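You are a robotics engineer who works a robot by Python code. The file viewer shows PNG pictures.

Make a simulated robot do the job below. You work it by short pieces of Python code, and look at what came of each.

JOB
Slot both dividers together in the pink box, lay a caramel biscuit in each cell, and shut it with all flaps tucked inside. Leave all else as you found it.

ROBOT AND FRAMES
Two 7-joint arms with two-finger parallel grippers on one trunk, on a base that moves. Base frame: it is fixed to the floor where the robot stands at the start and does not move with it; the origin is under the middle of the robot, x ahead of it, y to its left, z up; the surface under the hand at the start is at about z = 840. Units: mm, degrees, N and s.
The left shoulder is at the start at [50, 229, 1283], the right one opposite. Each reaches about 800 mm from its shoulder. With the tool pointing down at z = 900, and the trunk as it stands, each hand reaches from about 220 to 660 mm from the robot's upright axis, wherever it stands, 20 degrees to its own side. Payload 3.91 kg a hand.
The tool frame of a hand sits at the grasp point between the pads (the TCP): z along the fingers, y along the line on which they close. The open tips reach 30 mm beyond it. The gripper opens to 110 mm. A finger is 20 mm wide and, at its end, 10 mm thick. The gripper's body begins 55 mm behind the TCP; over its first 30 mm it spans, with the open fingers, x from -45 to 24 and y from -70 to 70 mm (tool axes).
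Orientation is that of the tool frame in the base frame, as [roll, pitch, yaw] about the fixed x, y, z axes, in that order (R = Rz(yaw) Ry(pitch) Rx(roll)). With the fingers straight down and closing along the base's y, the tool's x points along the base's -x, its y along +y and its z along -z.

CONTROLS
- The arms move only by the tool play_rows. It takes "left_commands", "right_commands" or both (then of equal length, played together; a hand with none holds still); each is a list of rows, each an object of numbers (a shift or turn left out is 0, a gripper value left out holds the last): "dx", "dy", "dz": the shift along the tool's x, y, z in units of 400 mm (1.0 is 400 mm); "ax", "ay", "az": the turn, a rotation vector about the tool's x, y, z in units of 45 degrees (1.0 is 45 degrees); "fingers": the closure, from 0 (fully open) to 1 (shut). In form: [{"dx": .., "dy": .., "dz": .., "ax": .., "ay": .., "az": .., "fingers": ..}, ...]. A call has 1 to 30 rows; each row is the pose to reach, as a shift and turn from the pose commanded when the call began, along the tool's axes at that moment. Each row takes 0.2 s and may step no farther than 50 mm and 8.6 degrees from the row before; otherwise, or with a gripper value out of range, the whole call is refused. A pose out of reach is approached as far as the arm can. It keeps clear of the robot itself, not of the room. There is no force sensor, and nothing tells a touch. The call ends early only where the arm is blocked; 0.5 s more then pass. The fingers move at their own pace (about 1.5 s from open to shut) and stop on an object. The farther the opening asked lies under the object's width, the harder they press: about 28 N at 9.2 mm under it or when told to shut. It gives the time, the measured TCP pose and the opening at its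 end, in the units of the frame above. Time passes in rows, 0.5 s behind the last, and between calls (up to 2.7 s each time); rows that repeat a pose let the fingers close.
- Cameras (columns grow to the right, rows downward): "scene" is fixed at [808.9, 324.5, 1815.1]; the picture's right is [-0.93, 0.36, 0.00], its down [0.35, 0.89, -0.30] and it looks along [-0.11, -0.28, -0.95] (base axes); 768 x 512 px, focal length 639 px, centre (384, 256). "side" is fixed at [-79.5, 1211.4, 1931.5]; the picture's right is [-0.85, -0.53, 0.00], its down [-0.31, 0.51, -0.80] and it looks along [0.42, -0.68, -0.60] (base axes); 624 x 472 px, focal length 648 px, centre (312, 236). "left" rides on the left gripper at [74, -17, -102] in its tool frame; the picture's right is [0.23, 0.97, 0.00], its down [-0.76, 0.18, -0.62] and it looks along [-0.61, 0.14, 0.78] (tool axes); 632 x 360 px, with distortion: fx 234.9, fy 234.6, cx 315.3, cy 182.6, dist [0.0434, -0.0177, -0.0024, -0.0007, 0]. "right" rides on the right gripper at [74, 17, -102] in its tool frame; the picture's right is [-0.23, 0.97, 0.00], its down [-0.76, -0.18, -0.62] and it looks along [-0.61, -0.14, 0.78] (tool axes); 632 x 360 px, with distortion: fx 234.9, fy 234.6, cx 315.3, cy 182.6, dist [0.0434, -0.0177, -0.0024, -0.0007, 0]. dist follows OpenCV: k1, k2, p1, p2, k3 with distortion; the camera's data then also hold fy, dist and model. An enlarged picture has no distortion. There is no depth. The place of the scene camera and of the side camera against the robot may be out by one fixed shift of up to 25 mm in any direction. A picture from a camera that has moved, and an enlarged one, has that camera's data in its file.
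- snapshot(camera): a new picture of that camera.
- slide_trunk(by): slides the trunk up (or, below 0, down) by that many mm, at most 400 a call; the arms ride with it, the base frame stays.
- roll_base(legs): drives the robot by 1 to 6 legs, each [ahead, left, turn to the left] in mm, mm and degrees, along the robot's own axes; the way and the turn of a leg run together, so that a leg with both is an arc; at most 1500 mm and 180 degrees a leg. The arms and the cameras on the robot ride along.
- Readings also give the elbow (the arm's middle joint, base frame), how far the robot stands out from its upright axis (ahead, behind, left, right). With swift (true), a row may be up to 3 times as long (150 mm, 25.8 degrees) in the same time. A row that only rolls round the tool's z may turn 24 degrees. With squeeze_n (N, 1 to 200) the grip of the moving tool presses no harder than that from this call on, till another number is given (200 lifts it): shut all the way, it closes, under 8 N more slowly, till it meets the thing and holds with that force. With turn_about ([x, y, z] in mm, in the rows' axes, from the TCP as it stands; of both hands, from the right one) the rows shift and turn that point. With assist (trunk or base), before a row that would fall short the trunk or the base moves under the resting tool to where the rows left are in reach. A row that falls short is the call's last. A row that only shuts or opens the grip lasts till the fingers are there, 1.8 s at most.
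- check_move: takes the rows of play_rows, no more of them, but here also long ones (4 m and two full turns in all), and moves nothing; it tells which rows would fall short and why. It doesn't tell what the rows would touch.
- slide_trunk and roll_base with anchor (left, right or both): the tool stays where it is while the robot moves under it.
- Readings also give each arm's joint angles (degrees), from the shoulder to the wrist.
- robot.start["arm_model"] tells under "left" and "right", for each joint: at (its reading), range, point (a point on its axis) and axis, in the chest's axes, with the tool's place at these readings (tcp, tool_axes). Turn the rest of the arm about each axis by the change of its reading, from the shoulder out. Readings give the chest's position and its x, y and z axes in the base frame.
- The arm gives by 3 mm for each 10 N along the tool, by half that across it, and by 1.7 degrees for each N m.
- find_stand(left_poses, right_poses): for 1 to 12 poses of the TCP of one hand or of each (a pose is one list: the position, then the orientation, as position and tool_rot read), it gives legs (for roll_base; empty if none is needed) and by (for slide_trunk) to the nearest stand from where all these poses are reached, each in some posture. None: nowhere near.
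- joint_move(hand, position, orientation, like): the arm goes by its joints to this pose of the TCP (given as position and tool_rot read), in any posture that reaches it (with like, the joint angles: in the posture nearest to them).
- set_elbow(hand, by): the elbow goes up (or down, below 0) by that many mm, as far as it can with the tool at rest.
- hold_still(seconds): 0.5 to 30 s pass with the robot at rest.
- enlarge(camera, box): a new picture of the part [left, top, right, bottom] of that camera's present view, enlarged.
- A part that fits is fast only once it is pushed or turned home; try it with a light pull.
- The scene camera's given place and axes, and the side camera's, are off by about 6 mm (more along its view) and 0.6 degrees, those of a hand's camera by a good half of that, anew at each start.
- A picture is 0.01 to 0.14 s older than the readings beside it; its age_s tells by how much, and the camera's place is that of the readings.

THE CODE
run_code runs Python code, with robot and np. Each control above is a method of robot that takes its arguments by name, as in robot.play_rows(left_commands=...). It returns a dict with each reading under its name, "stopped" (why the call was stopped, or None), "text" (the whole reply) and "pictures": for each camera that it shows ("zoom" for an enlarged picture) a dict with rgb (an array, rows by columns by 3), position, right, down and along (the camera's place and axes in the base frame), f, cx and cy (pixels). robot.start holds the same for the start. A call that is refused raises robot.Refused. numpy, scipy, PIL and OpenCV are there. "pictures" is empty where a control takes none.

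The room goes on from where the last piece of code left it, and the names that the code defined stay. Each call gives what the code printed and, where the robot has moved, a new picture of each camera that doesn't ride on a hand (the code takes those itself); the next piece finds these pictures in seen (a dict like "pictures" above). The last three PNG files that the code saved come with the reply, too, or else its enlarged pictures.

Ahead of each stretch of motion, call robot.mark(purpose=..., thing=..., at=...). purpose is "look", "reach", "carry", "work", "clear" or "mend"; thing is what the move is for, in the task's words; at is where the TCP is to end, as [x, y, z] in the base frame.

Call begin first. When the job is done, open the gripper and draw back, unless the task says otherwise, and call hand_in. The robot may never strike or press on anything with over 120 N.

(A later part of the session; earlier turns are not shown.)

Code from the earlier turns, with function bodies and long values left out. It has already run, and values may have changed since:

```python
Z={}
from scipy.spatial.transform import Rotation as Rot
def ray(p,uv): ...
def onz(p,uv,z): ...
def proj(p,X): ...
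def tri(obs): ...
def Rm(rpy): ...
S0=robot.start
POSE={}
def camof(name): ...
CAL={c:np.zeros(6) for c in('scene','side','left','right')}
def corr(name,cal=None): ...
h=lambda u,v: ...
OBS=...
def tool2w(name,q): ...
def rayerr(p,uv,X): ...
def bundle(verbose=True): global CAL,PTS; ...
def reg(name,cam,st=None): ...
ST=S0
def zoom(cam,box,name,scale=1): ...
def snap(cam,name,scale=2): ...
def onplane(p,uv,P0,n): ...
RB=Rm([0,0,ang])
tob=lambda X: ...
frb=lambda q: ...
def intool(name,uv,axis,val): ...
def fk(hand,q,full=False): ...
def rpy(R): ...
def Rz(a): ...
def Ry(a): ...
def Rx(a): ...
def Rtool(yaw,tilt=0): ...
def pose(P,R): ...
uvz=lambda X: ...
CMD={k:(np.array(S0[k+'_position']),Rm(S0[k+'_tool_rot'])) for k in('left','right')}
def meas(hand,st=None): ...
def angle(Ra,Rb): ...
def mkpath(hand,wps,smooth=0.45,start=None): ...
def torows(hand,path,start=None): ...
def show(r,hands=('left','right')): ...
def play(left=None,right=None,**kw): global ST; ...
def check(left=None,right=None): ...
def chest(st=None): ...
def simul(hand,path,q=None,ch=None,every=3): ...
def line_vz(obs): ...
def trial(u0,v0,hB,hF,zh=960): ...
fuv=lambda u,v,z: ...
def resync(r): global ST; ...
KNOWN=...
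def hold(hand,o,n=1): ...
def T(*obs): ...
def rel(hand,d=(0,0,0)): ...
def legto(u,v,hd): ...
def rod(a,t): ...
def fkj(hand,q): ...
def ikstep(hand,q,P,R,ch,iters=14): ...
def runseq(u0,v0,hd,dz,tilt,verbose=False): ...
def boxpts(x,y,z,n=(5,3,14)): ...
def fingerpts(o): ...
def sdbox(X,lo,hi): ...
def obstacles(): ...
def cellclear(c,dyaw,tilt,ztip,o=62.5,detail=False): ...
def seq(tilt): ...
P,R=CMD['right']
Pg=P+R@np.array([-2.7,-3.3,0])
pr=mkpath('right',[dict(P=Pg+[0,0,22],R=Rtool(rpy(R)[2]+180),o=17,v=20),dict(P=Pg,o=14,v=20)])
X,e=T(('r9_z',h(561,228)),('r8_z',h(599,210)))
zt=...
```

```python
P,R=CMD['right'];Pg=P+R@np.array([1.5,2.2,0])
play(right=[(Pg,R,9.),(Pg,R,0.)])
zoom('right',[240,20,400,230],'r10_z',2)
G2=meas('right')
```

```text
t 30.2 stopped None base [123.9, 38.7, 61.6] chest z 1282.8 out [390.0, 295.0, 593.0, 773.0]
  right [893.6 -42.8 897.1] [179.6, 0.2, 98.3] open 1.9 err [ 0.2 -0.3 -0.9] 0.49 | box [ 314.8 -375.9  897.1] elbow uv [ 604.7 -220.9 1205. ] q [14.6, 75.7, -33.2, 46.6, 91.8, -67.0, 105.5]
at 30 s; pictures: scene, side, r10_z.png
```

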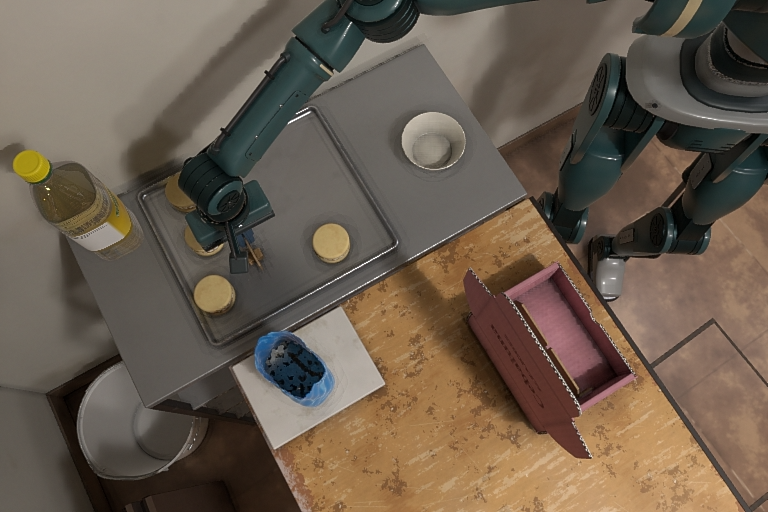

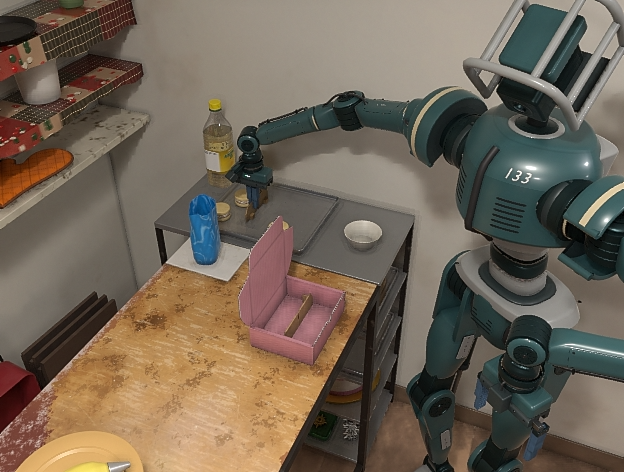

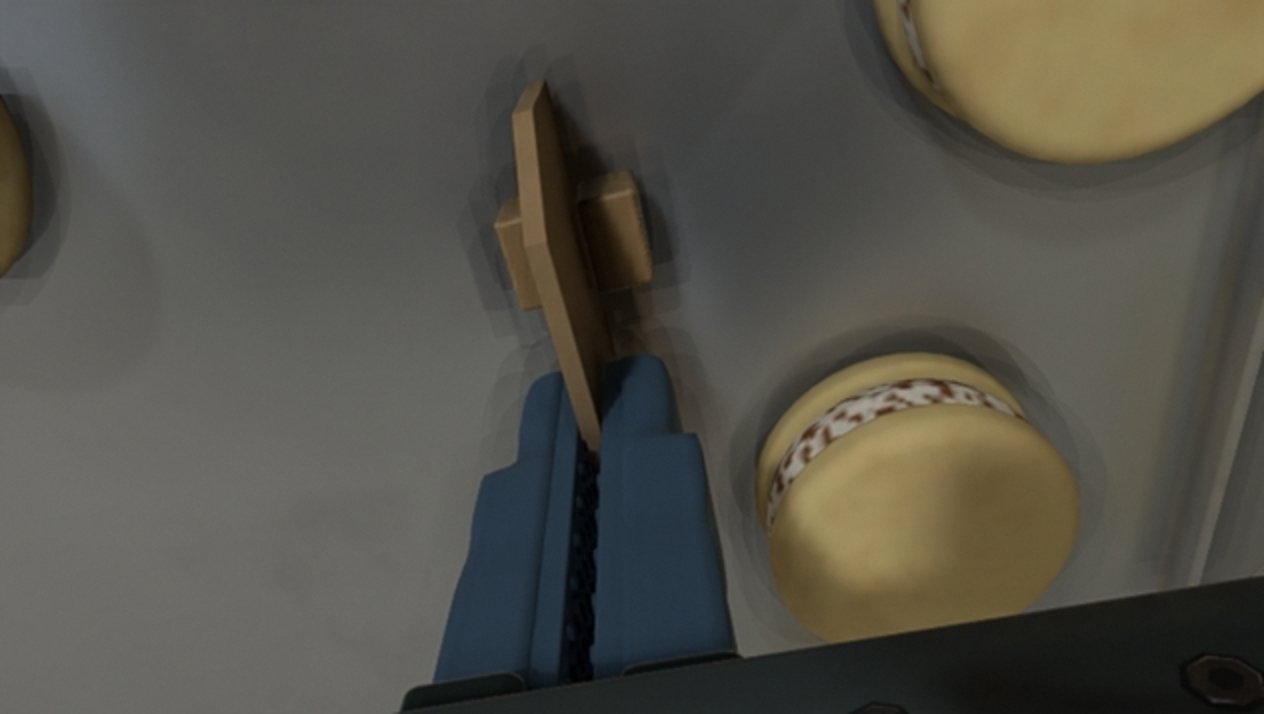

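```python
print([intool('r10_z',h(*uv),2,8) for uv in[(536,245),(570,370)]],intool('r10_z',h(523,112),2,29))
robot.mark(purpose='carry',thing='second divider onto the first in the pink box',at=list(frb([-16.5,0,896])))
P,R=CMD['right']
pr=mkpath('right',[dict(P=P+[0,0,24],v=14),dict(P=fuv(850,-145,952),R=Rtool(-76),v=32),dict(P=fuv(750,-70,960),R=Rtool(-52),v=42),dict(P=fuv(615,-25,965),R=Rtool(-22),v=42),dict(P=fuv(535,30,967),R=Rtool(0),v=38),dict(P=frb([-32,-50,965]),R=Rtool(8.2),v=38),dict(P=frb([-21,0,958]),v=25)],smooth=0.6)
print(len(pr));simul('right',pr,every=4);check(right=pr)
play(right=pr)
snap('right','r11');zoom('side',[240,270,364,372],'d_p4',2);zoom('right',[220,60,400,240],'r11_z',2)
```

```text
[array([35.9, -3.6,  8. ]), array([17.6, -3.9,  8. ])] [48.1 -3.6 29. ]
21
0 tcp uv [ 878.1 -169.6  902. ] q [ 14.  76. -33.  47.  93. -68. 106.] err 0.0 elbow uv [ 605. -226. 1206.]
4 tcp uv [ 825.1 -126.4  953.5] q [  1.  96. -37.  77. 106. -57. 111.] err 0.0 elbow uv [ 602. -249. 1303.]
8 tcp uv [699.7 -53.3 961.9] q [ -1. 107. -41. 111.  94. -46. 115.] err 0.0 elbow uv [ 595. -243. 1360.]
12 tcp uv [577.1   1.1 965.9] q [ -6. 101. -31. 134.  71. -55. 120.] err 0.0 elbow uv [ 603. -242. 1331.]
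16 tcp uv [532.7 119.5 965.5] q [  16.   56.  -33.  129.   57. -100.  106.] err 0.0 elbow uv [ 586. -173. 1114.]
20 tcp uv [542.6 206.  958. ] q [  30.   41.  -41.  113.   52. -105.  101.] err 0.0 elbow uv [ 581.  -85. 1082.]
every row is in reach
t 34.9 stopped None base [123.8, 38.6, 61.6] chest z 1282.1 out [454.0, 295.0, 594.0, 505.0]
  right [505.3 280.9 956.8] [-180.0, 0.0, -171.7] open 1.9 err [-2.3 -0.4 -1.2] 0.1 | box [-23.4  -0.1 956.8] elbow uv [ 589.4  -88.3 1090.7] q [32.7, 43.5, -44.4, 113.0, 54.3, -102.7, 102.2]
at 35 s; pictures: scene, side, r11.png, d_p4.png, r11_z.png
```

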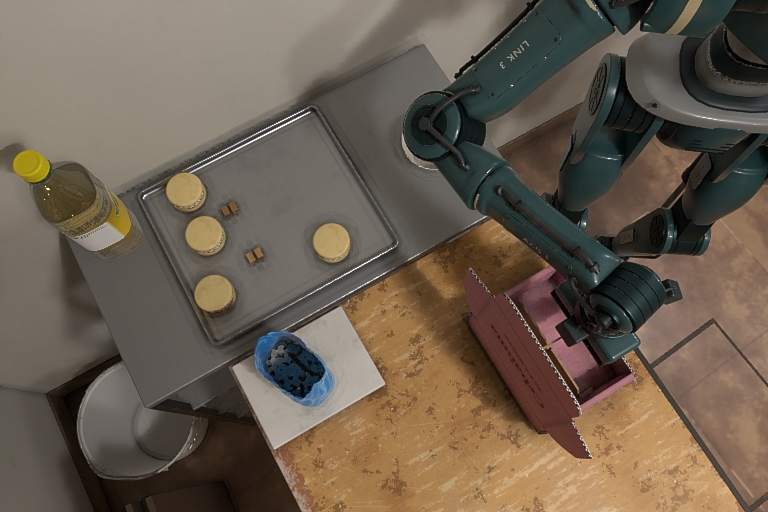

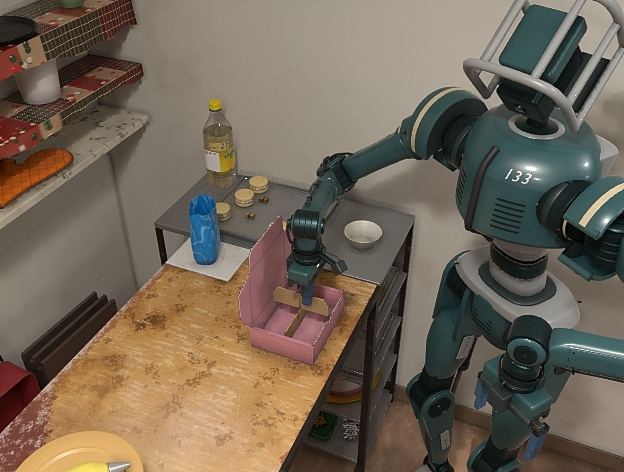

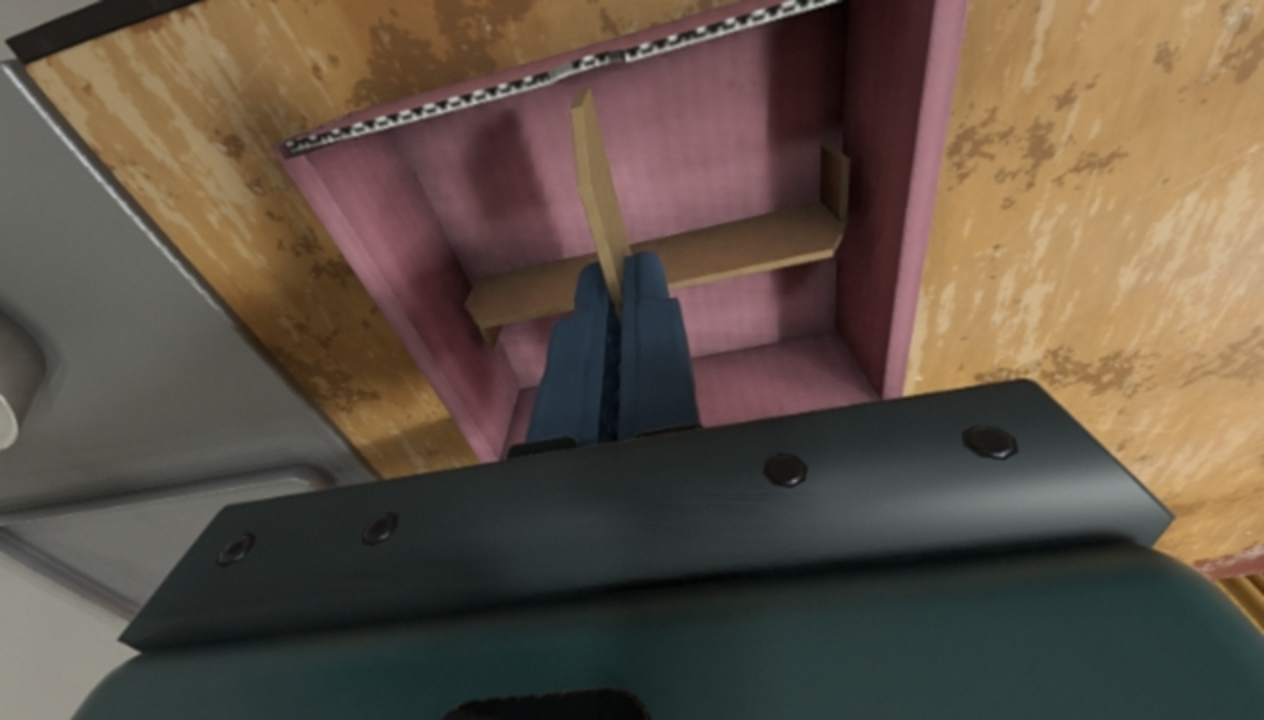

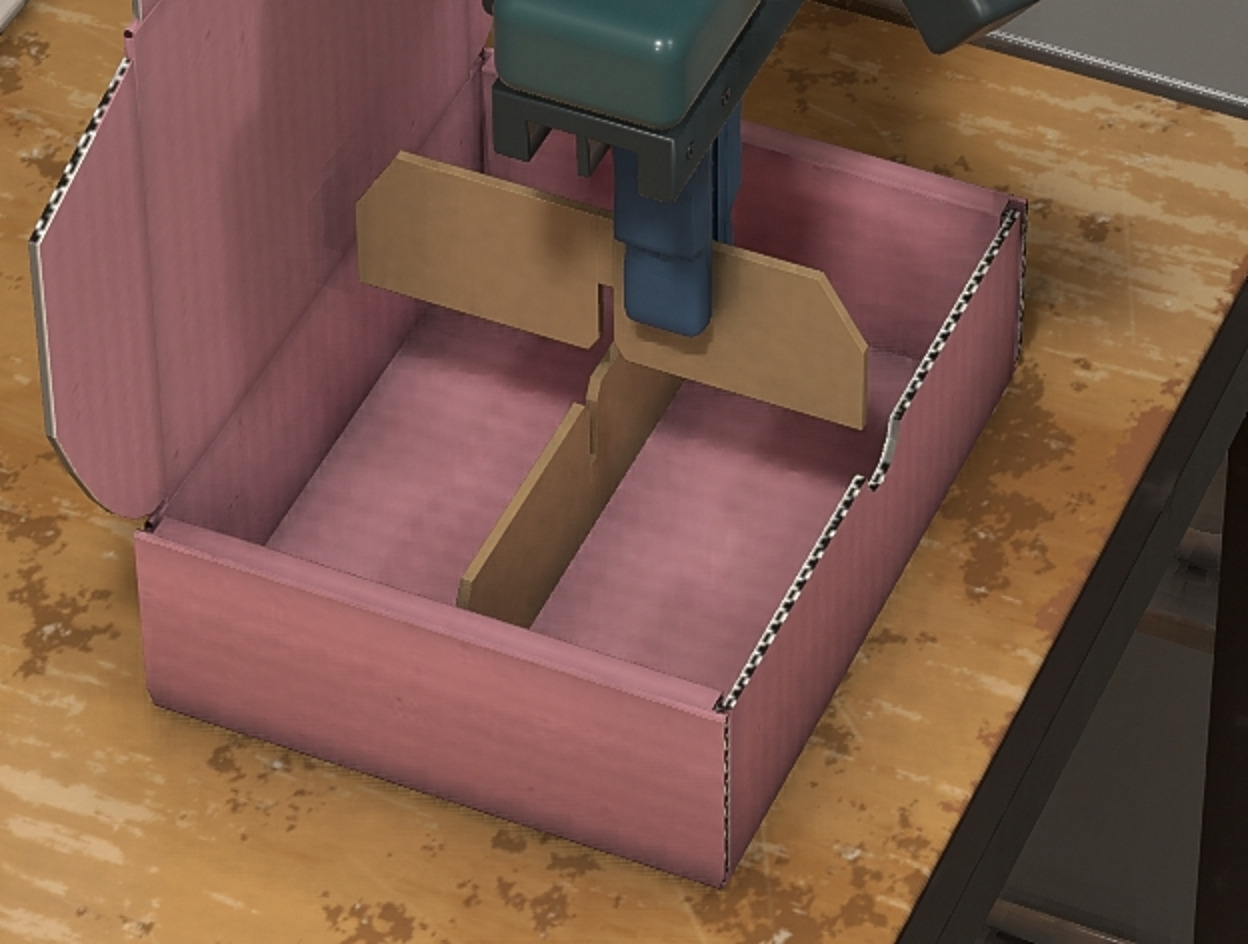

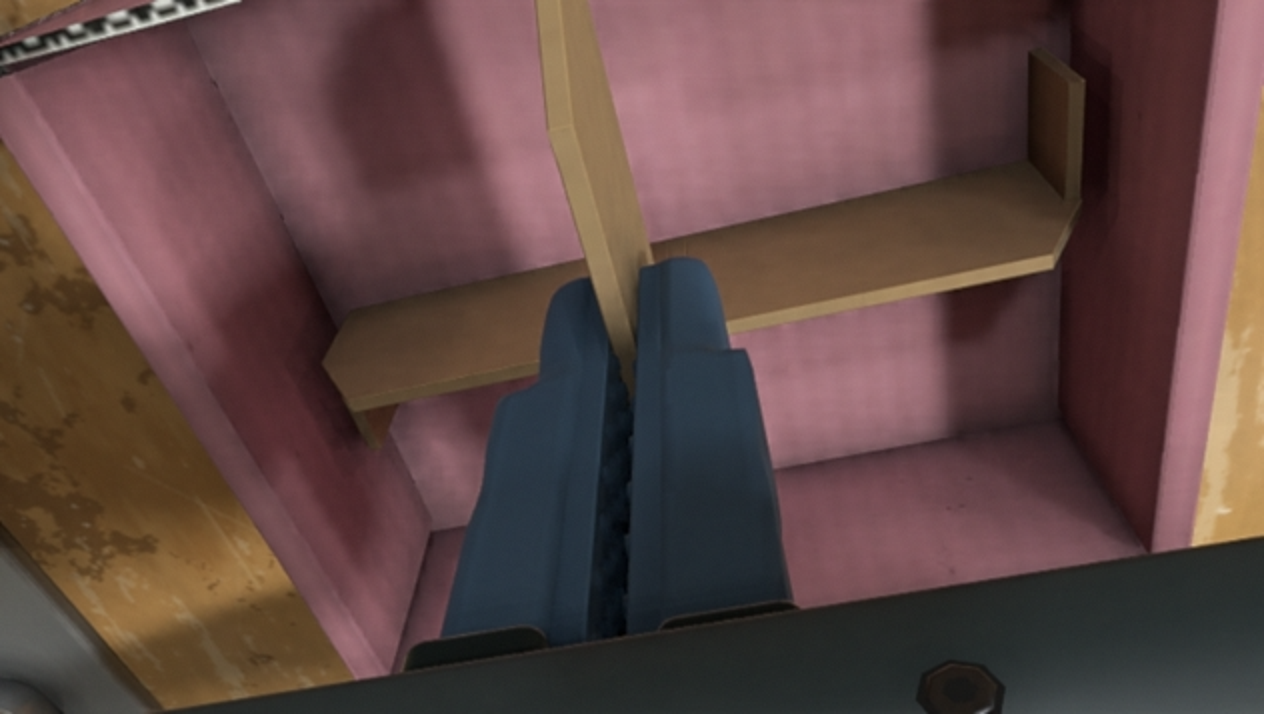

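```python
def slotstate(rz,uvm,uvp,uvf,dz,side_pts):
    # divider 1 from the hand camera (tool frame), divider 2 from the hand camera and the side camera
    P,R=POSE[rz][1:]
    a=intool(rz,h(*uvm),2,dz);b=intool(rz,h(*uvp),2,dz);print('d1 in tool',a,b,'mid',(a+b)/2,'len',np.linalg.norm(a-b).round(1))
for dz in(66,68,70): slotstate('r11_z',(353,406),(1053,263),None,dz,None)
for zt in(6,8): print('d2 top front in tool',intool('r11_z',h(560,129),2,zt),intool('r11_z',h(607,290),2,zt))
for v in(-0.5,1.5,3.5):
    p=corr('d_p4');print(v,[tob(onplane(p,h(*uv),frb([0,v,0]),RB[:,1])) for uv in[(399,155),(822,272),(863,430),(359,280),(606,286)]])
zoom('scene',[505,265,635,415],'s_p4',2)
```

```text
d1 in tool [-24.6 -72.2  66. ] [-24.3  69.6  66. ] mid [-24.4  -1.3  66. ] len 141.8
d1 in tool [-25.7 -73.2  68. ] [-25.4  70.3  68. ] mid [-25.5  -1.5  68. ] len 143.5
d1 in tool [-26.8 -74.3  70. ] [-26.5  71.   70. ] mid [-26.7  -1.7  70. ] len 145.2
d2 top front in tool [37.6 -3.6  6. ] [17.8 -3.6  6. ]
d2 top front in tool [37. -4.  8.] [16.8 -3.9  8. ]
-0.5 [array([ 53.4,  -0.5, 948.9]), array([-60.2,  -0.5, 950.8]), array([-71.7,  -0.5, 902.7]), array([ 66.3,  -0.5, 902.5]), array([ -2.6,  -0.5, 925.4])]
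1.5 [array([ 52.4,   1.5, 950.9]), array([-61. ,   1.5, 952.8]), array([-72.4,   1.5, 904.7]), array([ 65.2,   1.5, 904.6]), array([ -3.5,   1.5, 927.4])]
3.5 [array([ 51.3,   3.5, 952.8]), array([-61.8,   3.5, 954.7]), array([-73.2,   3.5, 906.8]), array([ 64.1,   3.5, 906.6]), array([ -4.5,   3.5, 929.4])]
at 35 s; pictures: s_p4.png
```

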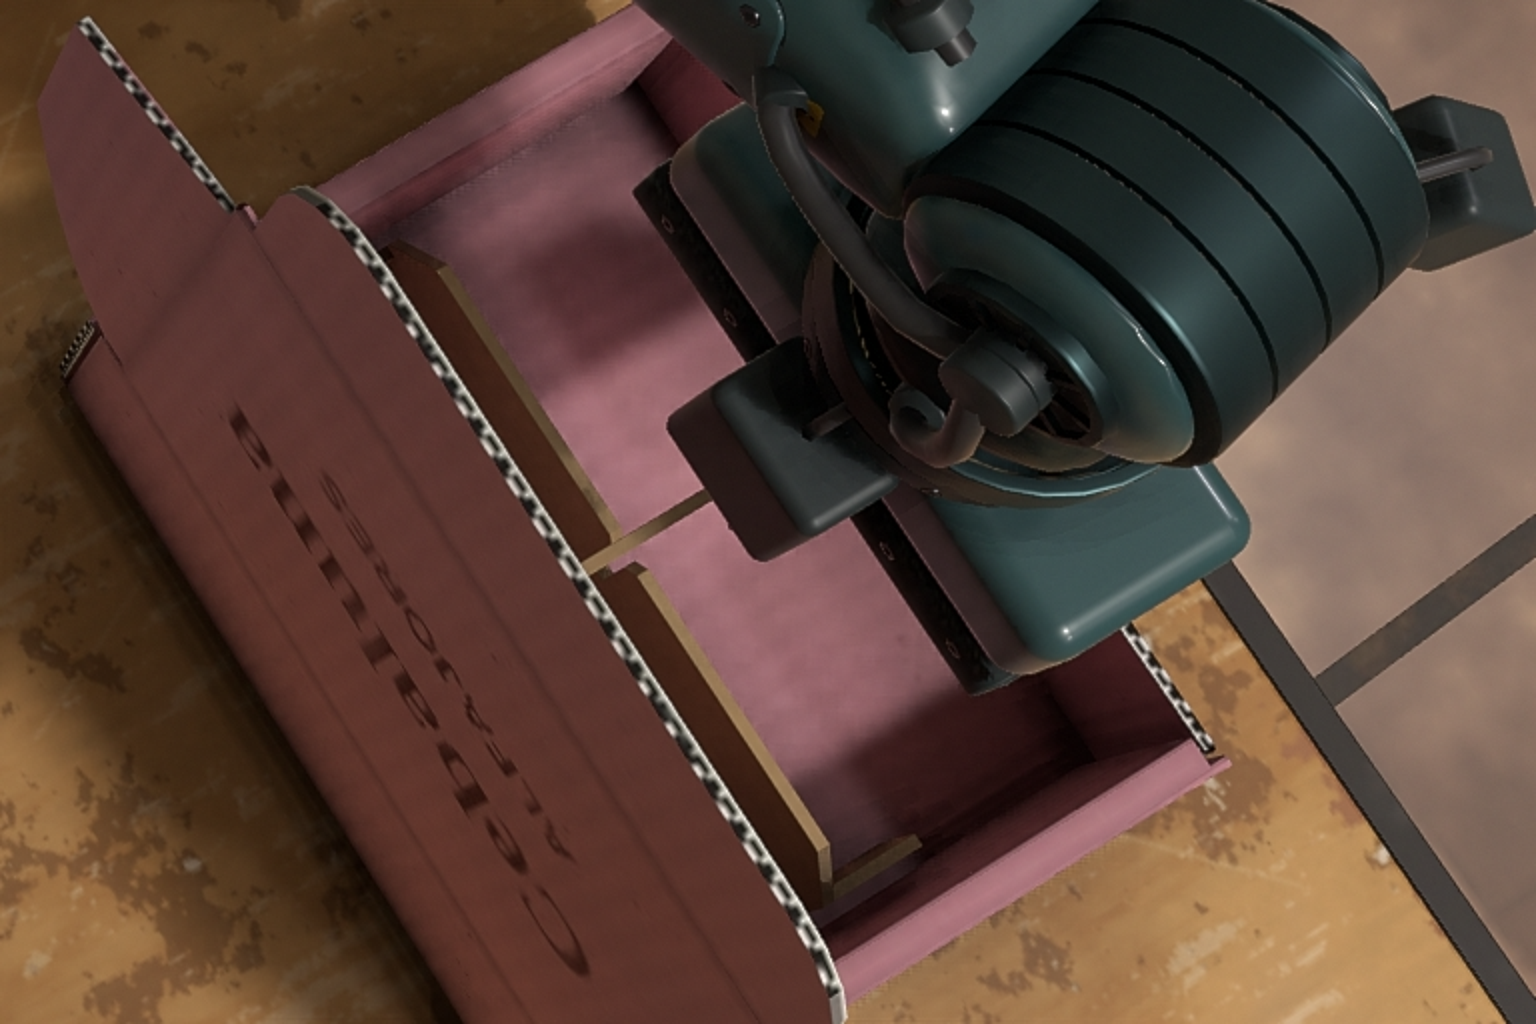

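```python
print('r11',[intool('r11_z',h(*uv),0,10) for uv in[(640,268),(637,400),(628,625),(600,400),(588,638),(745,351),(499,397)]])
print('r4',[intool('r4_z',h(*uv),0,10) for uv in[(517,393),(511,480),(506,680),(487,480),(477,680),(602,458),(405,496)]])
print('r4 plate',[intool('r4_z',h(*uv),2,7) for uv in[(371,0),(430,220),(488,430)]])
print('r2',[intool('r2_z',h(*uv),0,10) for uv in[(699,365),(560,395),(792,424),(466,490)]])
print('r9',[intool('r9_z',h(*uv),0,10) for uv in[(640,357),(550,378),(738,426),(447,483)]])
print('r8',[intool('r8_z',h(*uv),0,10) for uv in[(686,366),(573,392),(776,427),(481,486)]])
for z in(948,950,952):print('scene',z,[tob(onz(corr('s_p4'),h(*uv),z)) for uv in[(590,566),(645,532),(704,496)]])
```

```text
r11 [array([10. , -1.5, 27.2]), array([10. , -1.5, -7.6]), array([ 10. ,  -1.7, -42.7]), array([10., -6., -6.]), array([ 10. ,  -5.3, -43.5]), array([10. , 11.6, -1.5]), array([ 10. , -19.1,  -0.8])]
r4 [array([10. ,  1.3, 26. ]), array([10. ,  0.6, -3.5]), array([ 10. ,   0.7, -44.2]), array([10. , -3.2, -2.2]), array([ 10. ,  -2.6, -43.5]), array([10. , 14.6, -2.4]), array([ 10. , -16.4,  -2. ])]
r4 plate [array([69.6, -1.4,  7. ]), array([45.7, -2. ,  7. ]), array([13.6, -2.4,  7. ])]
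r2 [array([10. , 13.2, 24. ]), array([ 10. , -13.7,  24.1]), array([10. , 26.1, -3.3]), array([ 10. , -27. ,  -3.6])]
r9 [array([10. ,  6.8, 30.4]), array([10. , -8.8, 29.7]), array([10. , 20. ,  2.1]), array([ 10. , -22.5,   2.2])]
r8 [array([10. ,  8. , 24.8]), array([ 10. , -13.9,  24. ]), array([10. , 20.9, -3.3]), array([ 10. , -27.1,  -3.5])]
scene 948 [array([ 29.3,  -1.9, 948. ]), array([ 15.9,  -2. , 948. ]), array([  1.6,  -2.1, 948. ])]
scene 950 [array([ 29.9,  -1.9, 950. ]), array([ 16.5,  -2. , 950. ]), array([  2.2,  -2.1, 950. ])]
scene 952 [array([ 30.4,  -1.9, 952. ]), array([ 17.2,  -2. , 952. ]), array([  2.9,  -2.1, 952. ])]
at 35 s; pictures: none, as the robot has not moved
```

```python
r=robot.snapshot(camera='right');print(r['text'][:400]);print(ST['right_position'],ST['right_tool_rot'])
CT={}
for k in('left','right'):
    p=S0['pictures'][k];P,R=meas(k,S0);CT[k]=(R.T@(p['position']-P),R.T@np.array([p['right'],p['down'],p['along']]).T);print(k,CT[k][0],(CT[k][1].T*1000).round())
p=r['pictures']['right'];P,R=meas('right',r);print(R.T@(p['position']-P),((R.T@np.array([p['right'],p['down'],p['along']]).T).T*1000).round())
for n in Z:
    cam=POSE[n][0]
    if cam in CT:
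        p=Z[n];P,R=POSE[n][1:];print(n,R.T@(p['position']-P),round(angle(R@CT[cam][1],np.array([p['right'],p['down'],p['along']]).T),2),end=' | ')
```

```text
taken
[505.3, 280.9, 956.8] [-180.0, 0.0, -171.7]
left [  73.3  -17.8 -101.4] [[ 229.  973.   -2.]
 [-763.  178. -622.]
 [-605.  144.  783.]]
right [  75.3   17.5 -101.9] [[-226.  974.   -0.]
 [-762. -177. -623.]
 [-607. -141.  782.]]
Traceback (most recent call last):
  File "code45", line 6, in <module>
    p=r['pictures']['right'];P,R=meas('right',r);print(R.T@(p['position']-P),((R.T@np.array([p['right'],p['down'],p['along']]).T).T*1000).round())
                                 ~~~~^^^^^^^^^^^
  File "code15", line 12, in meas
    st=st or ST; return np.array(st[hand+'_position'],float),Rm(st[hand+'_tool_rot'])
                                 ~~^^^^^^^^^^^^^^^^^^
KeyError: 'right_position'
at 35 s; pictures: none, as the robot has not moved
```

```python
for n in Z:
    cam=POSE[n][0]
    if cam in CT:
        p=Z[n];P,R=POSE[n][1:];print(n,R.T@(p['position']-P),round(angle(R@CT[cam][1],np.array([p['right'],p['down'],p['along']]).T),2))
p=robot.snapshot(camera='right')['pictures']['right'];print(p['position'],Z['r11']['position'],Z['r11_z']['position'])
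```

```text
l0 [  73.3  -17.8 -101.4] 0.0
r0 [  75.3   17.5 -101.9] 0.0
l_box [  73.3  -17.8 -101.4] 0.0
l_lid [  73.3  -17.8 -101.4] 0.0
l_d1 [  73.3  -17.8 -101.4] 0.0
r_f [  75.3   17.5 -101.9] 0.0
l_f [  73.3  -17.8 -101.4] 0.0
r1 [  76.    19.5 -102.3] 0.22
r1_d1 [  76.    19.5 -102.3] 0.22
r1_box [  76.    19.5 -102.3] 0.22
r2 [  73.4   18.1 -103.3] 0.16
r2_z [  73.4   18.1 -103.3] 0.16
r2_d2 [  73.4   18.1 -103.3] 0.16
r3 [  73.8   17.1 -101.3] 0.15
r4 [  73.9   17.3 -103.2] 0.05
r4_z [  73.9   17.3 -103.2] 0.05
r5 [  72.7   16.8 -102.4] 0.24
r6 [  72.5   19.4 -101.7] 0.25
l1 [  73.8  -16.8 -104.4] 0.24
r7 [  72.7   17.6 -103.1] 0.17
r8 [  73.1   15.3 -103.4] 0.18
r8_z [  73.1   15.3 -103.4] 0.18
r9_z [  74.3   17.5 -100.3] 0.15
r10_z [  73.5   15.9 -104.6] 0.12
r11 [  73.7   15.1 -102.5] 0.15
r11_z [  73.7   15.1 -102.5] 0.15
[ 430.2  285.2 1059.3] [ 430.2  285.2 1059.3] [ 430.2  285.2 1059.3]
at 35 s; pictures: none, as the robot has not moved
```

```python
NOM={'left':np.array([74,-17,-102.]),'right':np.array([74,17,-102.])}
A0={}
def axes(p): return np.array([p['right'],p['down'],p['along']]).T
def ortho(M): U,_,V=np.linalg.svd(M);return U@V
A0['right']=ortho(np.mean([POSE[n][2].T@axes(Z[n]) for n in('r0','r1','r2','r3','r4','r5','r6','r7','r8','r9_z','r10_z','r11')],0))
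A0['left']=np.diag([1,-1,1])@A0['right']@np.diag([-1,1,1])
print(angle(A0['left'],CT['left'][1]))
def fuse(name):
    cam,P,R=POSE[name];p=Z[name];R2=ortho(axes(p))@A0[cam].T;P2=p['position']-R2@NOM[cam]
    POSE[name]=(cam,(P+P2)/2,ortho(R+R2))
for n in Z:
    if POSE[n][0] in NOM: fuse(n)
def reg(name,cam,st=None):
    st=st or ST
    if cam in('scene','side'): POSE[name]=(cam,None,None)
    else: POSE[name]=(cam,*meas(cam,st));fuse(name)
def corr(name,cal=None):
    cal=cal or CAL
    p=dict(Z[name]);cam,t,R=POSE[name];c=cal[cam];dR=Rot.from_rotvec(np.radians(c[3:])).as_matrix()
    if R is None: p['position']=np.array(p['position'])+c[:3];A=dR@axes(p)
    else: p['position']=t+R@(NOM[cam]+c[:3]);A=R@dR@A0[cam]
    p['right'],p['down'],p['along']=A.T;return p
KNOWN=KNOWN[:7]+[(n,h(*uv),tool2w(n,q)) for n,uv,q in[('l_lid',(750,195),(9.5,55,29.3)),('l_lid',(694,290),(-9.5,55,29.3)),('l_f',(963,78),(9.5,-55,29.3)),('l_f',(963,203),(-9.5,-55,29.3)),
('r_f',(271,82),(9.5,55,29.3)),('r_f',(271,228),(-9.5,55,29.3)),('r1_d1',(1141,343),(9.5,-55,29.3)),('r1_d1',(1229,500),(-9.5,-55,29.3)),
('r2_z',(699,365),(9.5,13,29.3)),('r2_z',(560,395),(9.5,-13,29.3)),('r8_z',(686,366),(9.5,10,29.3)),('r8_z',(573,392),(9.5,-10,29.3)),('r9_z',(640,357),(9.5,7,29.3)),('r9_z',(550,378),(9.5,-7,29.3))]]
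OBS.pop('d2_sh+');OBS.pop('BRb')
bundle(False)
for c in CAL: print(c,CAL[c].round(2).tolist())
for k in('FL','FR','BL','BR','BLb','TL','TR','RL','RR','d1_top+','d1_foot+b'):print(k,tob(PTS[k]))
print('r11',[intool('r11_z',h(*uv),0,10) for uv in[(640,268),(637,400),(600,400),(745,351),(499,397)]])
print('r2',[intool('r2_z',h(*uv),0,10) for uv in[(699,365),(560,395),(792,424),(466,490)]])
for dz in(66,68): slotstate('r11_z',(353,406),(1053,263),None,dz,None)
for zt in(6,7,8): print('d2 top front in tool',intool('r11_z',h(560,129),2,zt),intool('r11_z',h(607,290),2,zt))
p=corr('d_p4');print([tob(onplane(p,h(*uv),frb([0,-0.3,0]),RB[:,1])) for uv in[(399,155),(822,272),(863,430),(359,280),(606,286)]])
print('scene',[tob(onz(corr('s_p4'),h(*uv),950)) for uv in[(590,566),(645,532),(704,496)]])
for nm,o in dict(sm=[('s_p3',h(617,533)),('d_p3',h(596,378))],sp=[('s_p3',h(642,570)),('d_p3',h(577,406))]).items():
    X,e=T(*o);print(nm,tob(X),e)
```

```text
0.20493168164845896
scene [1.78, 2.4, 0.33, 0.51, -0.02, -0.38]
side [8.02, -4.96, -0.93, -0.02, 0.06, -0.19]
left [0.54, -1.37, 2.53, 0.29, 0.13, 0.07]
right [-5.51, 0.27, 4.24, 0.0, 0.2, 0.14]
FL [-76.9  98.1 899.6]
FR [-76.8 -99.6 899.5]
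BL [ 77.   98.8 898.9]
BR [ 77.3 -99.2 900.4]
BLb [ 76.9  98.2 840.9]
TL [  76.2  134.9 1024.3]
TR [  76.4 -135.4 1024.3]
RL [  76.1   87.9 1041.1]
RR [  76.1  -88.1 1041.6]
d1_top+ [ 157.  -335.3  889.5]
d1_foot+b [ 131.1 -330.2  843.9]
r11 [array([10. ,  1.4, 29.7]), array([10. ,  1.5, -5.4]), array([10. , -3.1, -3.8]), array([10. , 14.7,  0.7]), array([ 10. , -16.5,   1.6])]
r2 [array([10. , 13.4, 29. ]), array([ 10. , -14.3,  29.1]), array([10. , 26.6,  0.8]), array([ 10. , -27.8,   0.8])]
d1 in tool [-23.1 -68.7  66. ] [-23.3  72.3  66. ] mid [-23.2   1.8  66. ] len 141.0
d1 in tool [-24.2 -69.7  68. ] [-24.5  73.   68. ] mid [-24.3   1.6  68. ] len 142.7
d2 top front in tool [38.6 -0.2  6. ] [19.  -0.2  6. ]
d2 top front in tool [38.4 -0.4  7. ] [18.5 -0.4  7. ]
d2 top front in tool [38.1 -0.6  8. ] [18.1 -0.5  8. ]
[array([ 53. ,  -0.3, 949.4]), array([-60.3,  -0.3, 951.4]), array([-71.8,  -0.3, 903.3]), array([ 65.8,  -0.3, 903.1]), array([ -2.9,  -0.3, 926. ])]
scene [array([ 29.7,  -2.1, 950. ]), array([ 16.4,  -2.3, 950. ]), array([  2.1,  -2.3, 950. ])]
sm [  2.6  -5.4 888.6] [0.0, 0.0]
sp [  2.7   4.3 887.6] [0.7, 0.7]
at 35 s; pictures: none, as the robot has not moved
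```

```python
play(right=mkpath('right',[dict(P=rel('right',(5.6,1.8,-11)),v=8)]))
zoom('side',[275,280,335,340],'d_p5',2);zoom('right',[220,60,400,240],'r12_z',2)
```

```text
t 35.8 stopped None base [123.8, 38.7, 61.6] chest z 1282.1 out [458.0, 295.0, 594.0, 505.0]
  right [511.9 282.1 946.5] [-180.0, 0.0, -171.7] open 1.9 err [-1.  -1.8 -0.5] 0.1 | box [-16.7   0.2 946.5] elbow uv [ 588.5  -90.9 1090.4] q [32.0, 43.4, -44.8, 111.1, 53.4, -101.0, 100.8]
at 36 s; pictures: scene, side, d_p5.png, r12_z.png
```

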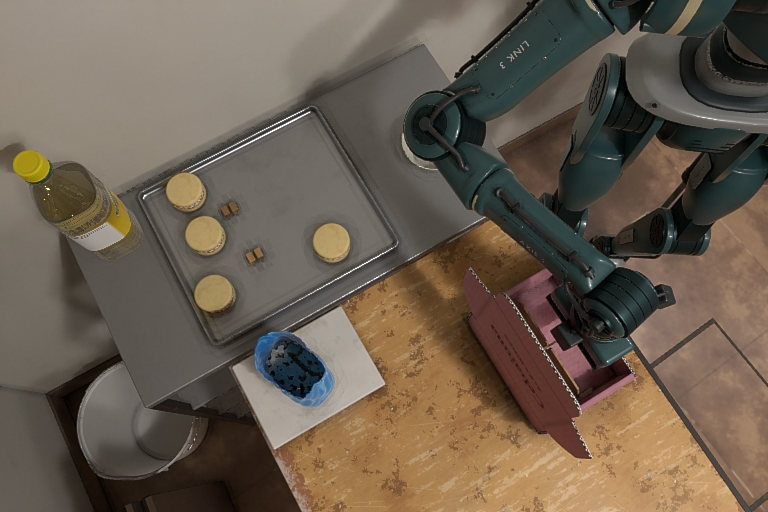

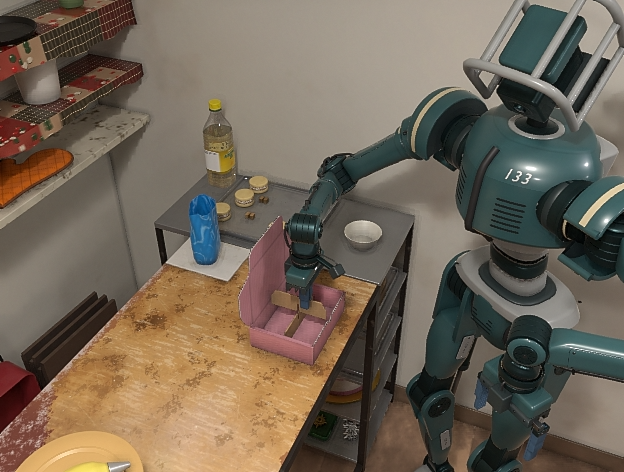

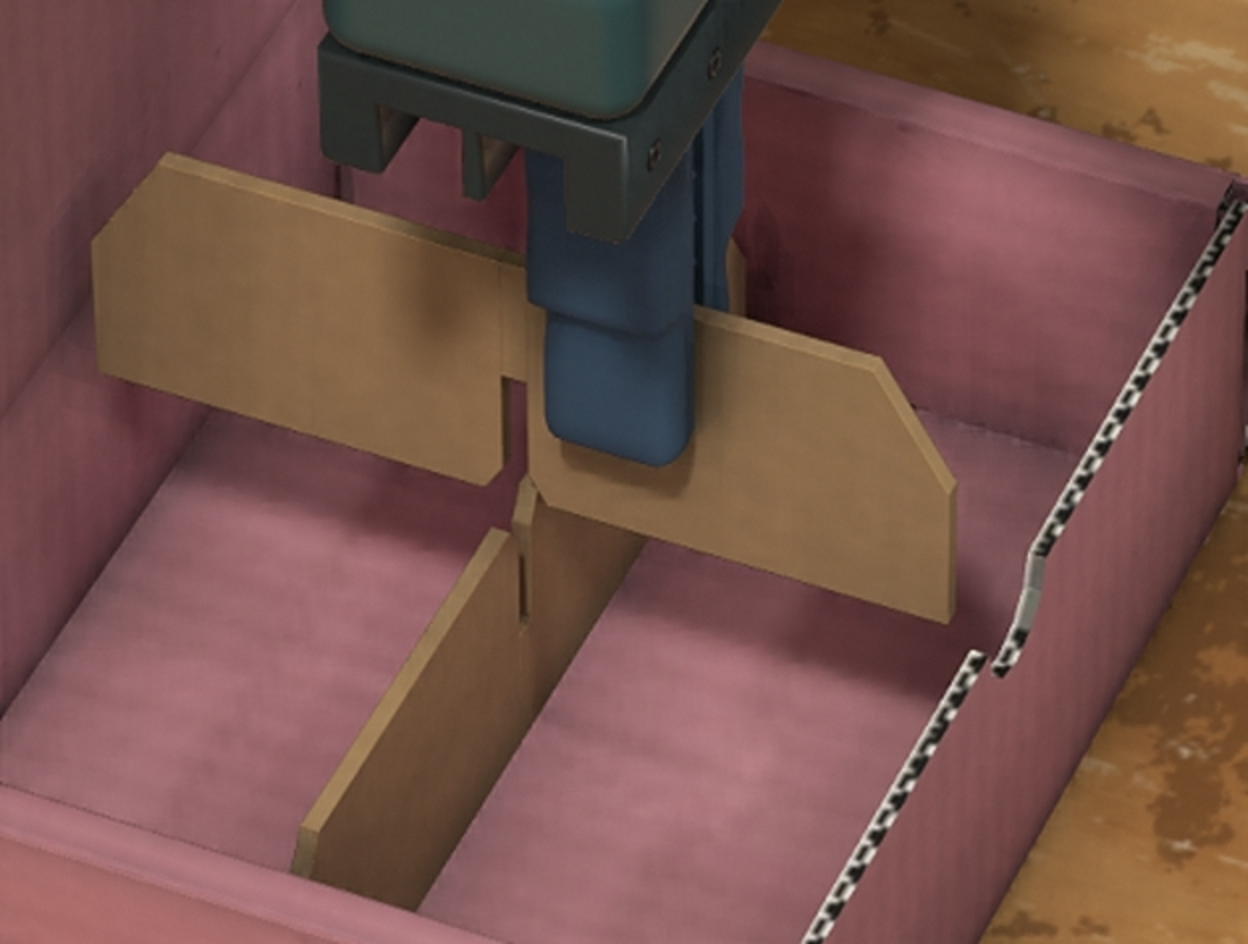

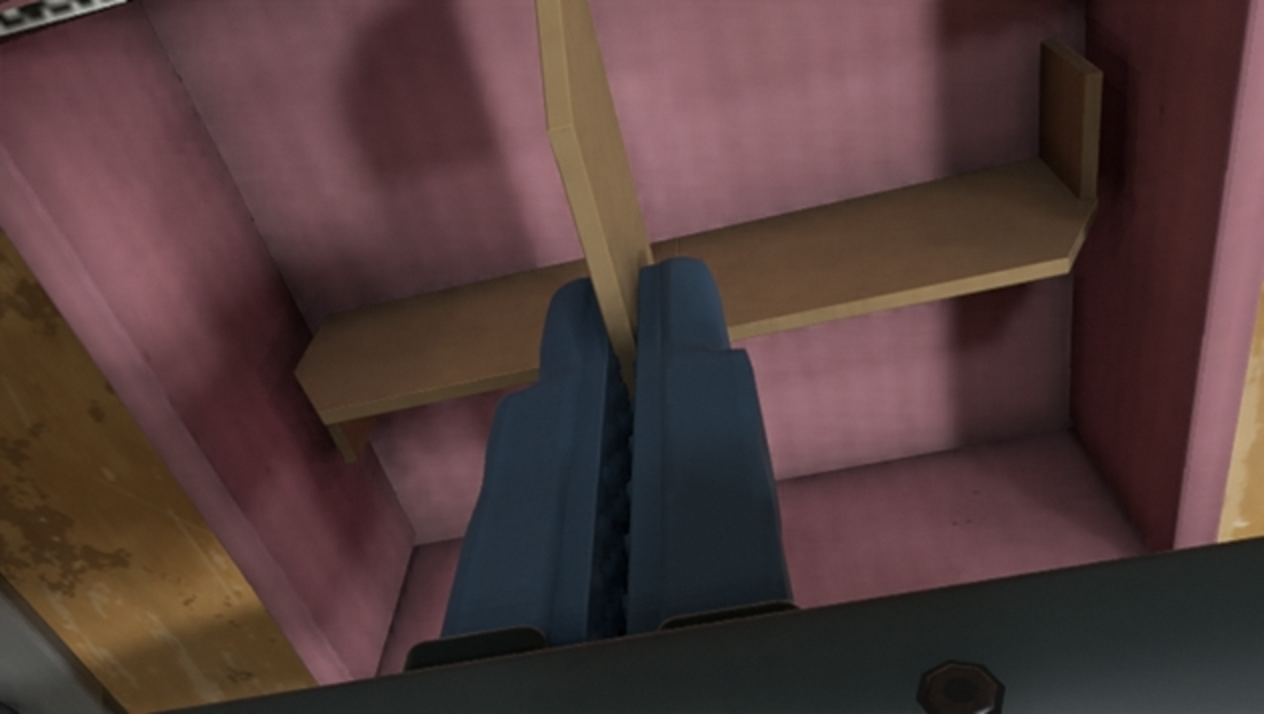

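```python
for dz in(57,58): slotstate('r12_z',(327,416),(1068,266),None,dz,None)
robot.mark(purpose='work',thing='slot the second divider into the first',at=list(rel('right',(0,0,-51))))
play(right=mkpath('right',[dict(P=rel('right',(0,0,-28)),v=7)]))
zoom('side',[275,280,335,340],'d_p6',2);zoom('right',[220,60,400,240],'r13_z',2)
```

```text
d1 in tool [-19.1 -70.   57. ] [-19.5  71.9  57. ] mid [-19.3   0.9  57. ] len 141.9
d1 in tool [-19.7 -70.6  58. ] [-20.1  72.2  58. ] mid [-19.9   0.8  58. ] len 142.8
t 37.3 stopped None base [123.8, 38.7, 61.6] chest z 1282.1 out [457.0, 295.0, 594.0, 504.0]
  right [511.8 282.2 916.9] [-180.0, 0.0, -171.7] open 1.9 err [-1.1 -1.7 -2.1] 0.1 | box [-16.7   0.3 916.9] elbow uv [ 579.4  -92.7 1084.1] q [29.7, 43.0, -46.1, 108.4, 50.7, -97.1, 99.4]
at 37 s; pictures: scene, side, d_p6.png, r13_z.png
```

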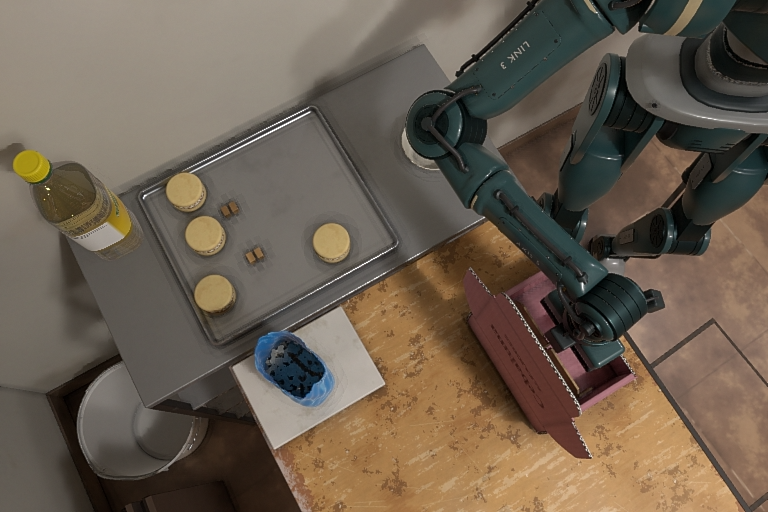

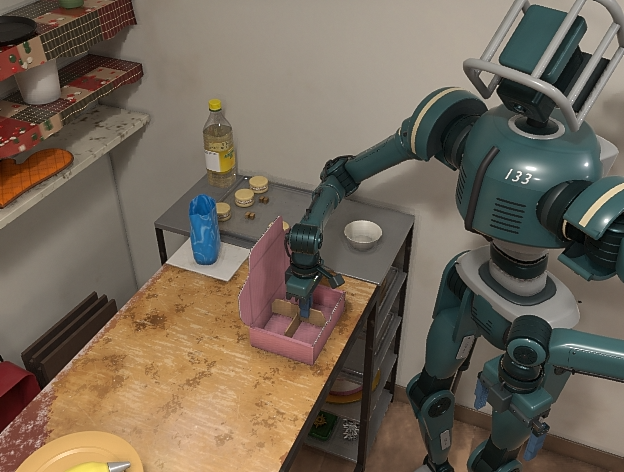

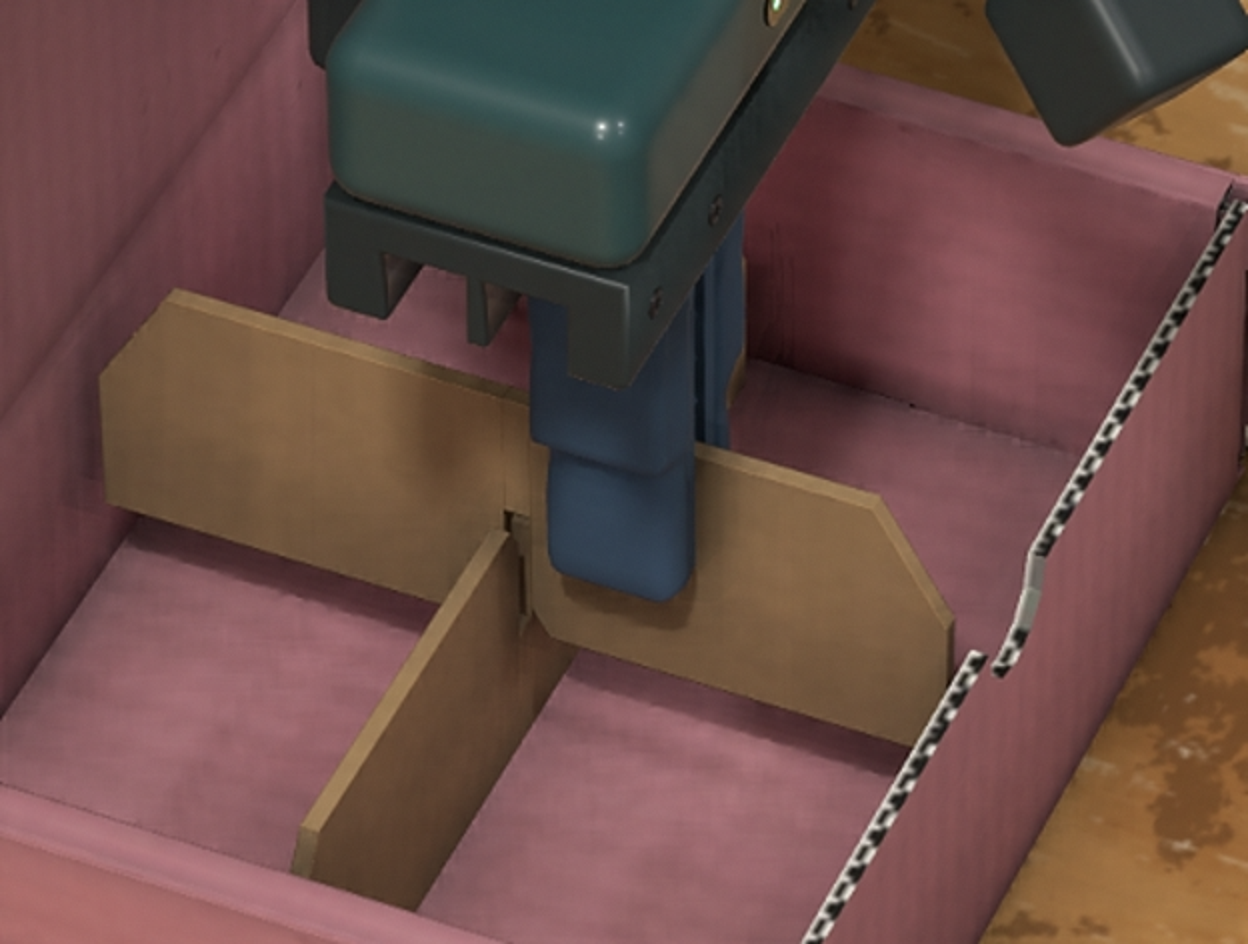

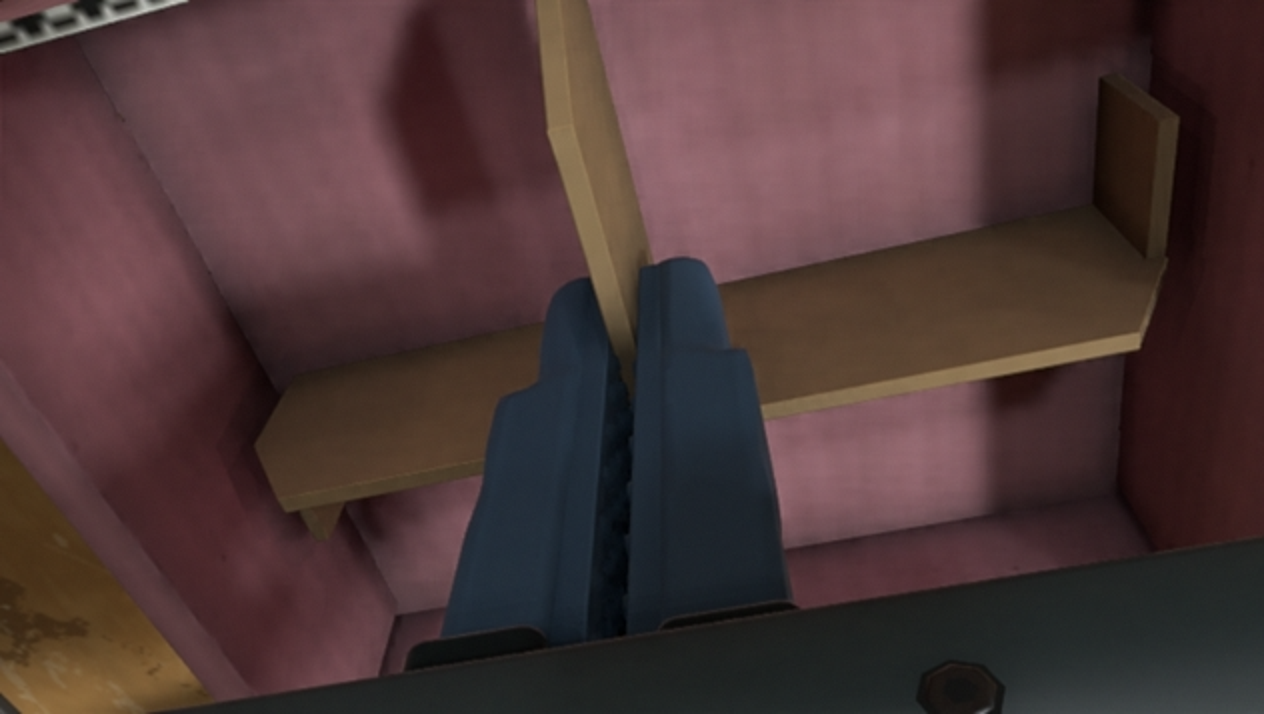

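```python
for dz in(29,30): slotstate('r13_z',(284,505),(1141,341),None,dz,None)
play(right=mkpath('right',[dict(P=rel('right',(0.5,0.5,-24.5)),v=6)]))
zoom('side',[265,280,345,360],'d_p7',2);zoom('right',[180,60,440,240],'r14_z',2)
```

```text
d1 in tool [-18.9 -69.8  29. ] [-18.9  73.3  29. ] mid [-18.9   1.8  29. ] len 143.1
d1 in tool [-19.6 -70.5  30. ] [-19.6  73.8  30. ] mid [-19.6   1.7  30. ] len 144.2
t 38.7 stopped None base [123.8, 38.6, 61.6] chest z 1282.1 out [458.0, 295.0, 594.0, 499.0]
  right [511.6 282.1 896.1] [179.9, 0.0, -171.7] open 1.9 err [-1.7 -2.4  1.6] 0.14 | box [-17.    0.2 896.1] elbow uv [ 575.9  -90.3 1076.7] q [28.4, 42.0, -47.1, 105.7, 48.8, -94.2, 98.3]
at 39 s; pictures: scene, side, d_p7.png, r14_z.png
```

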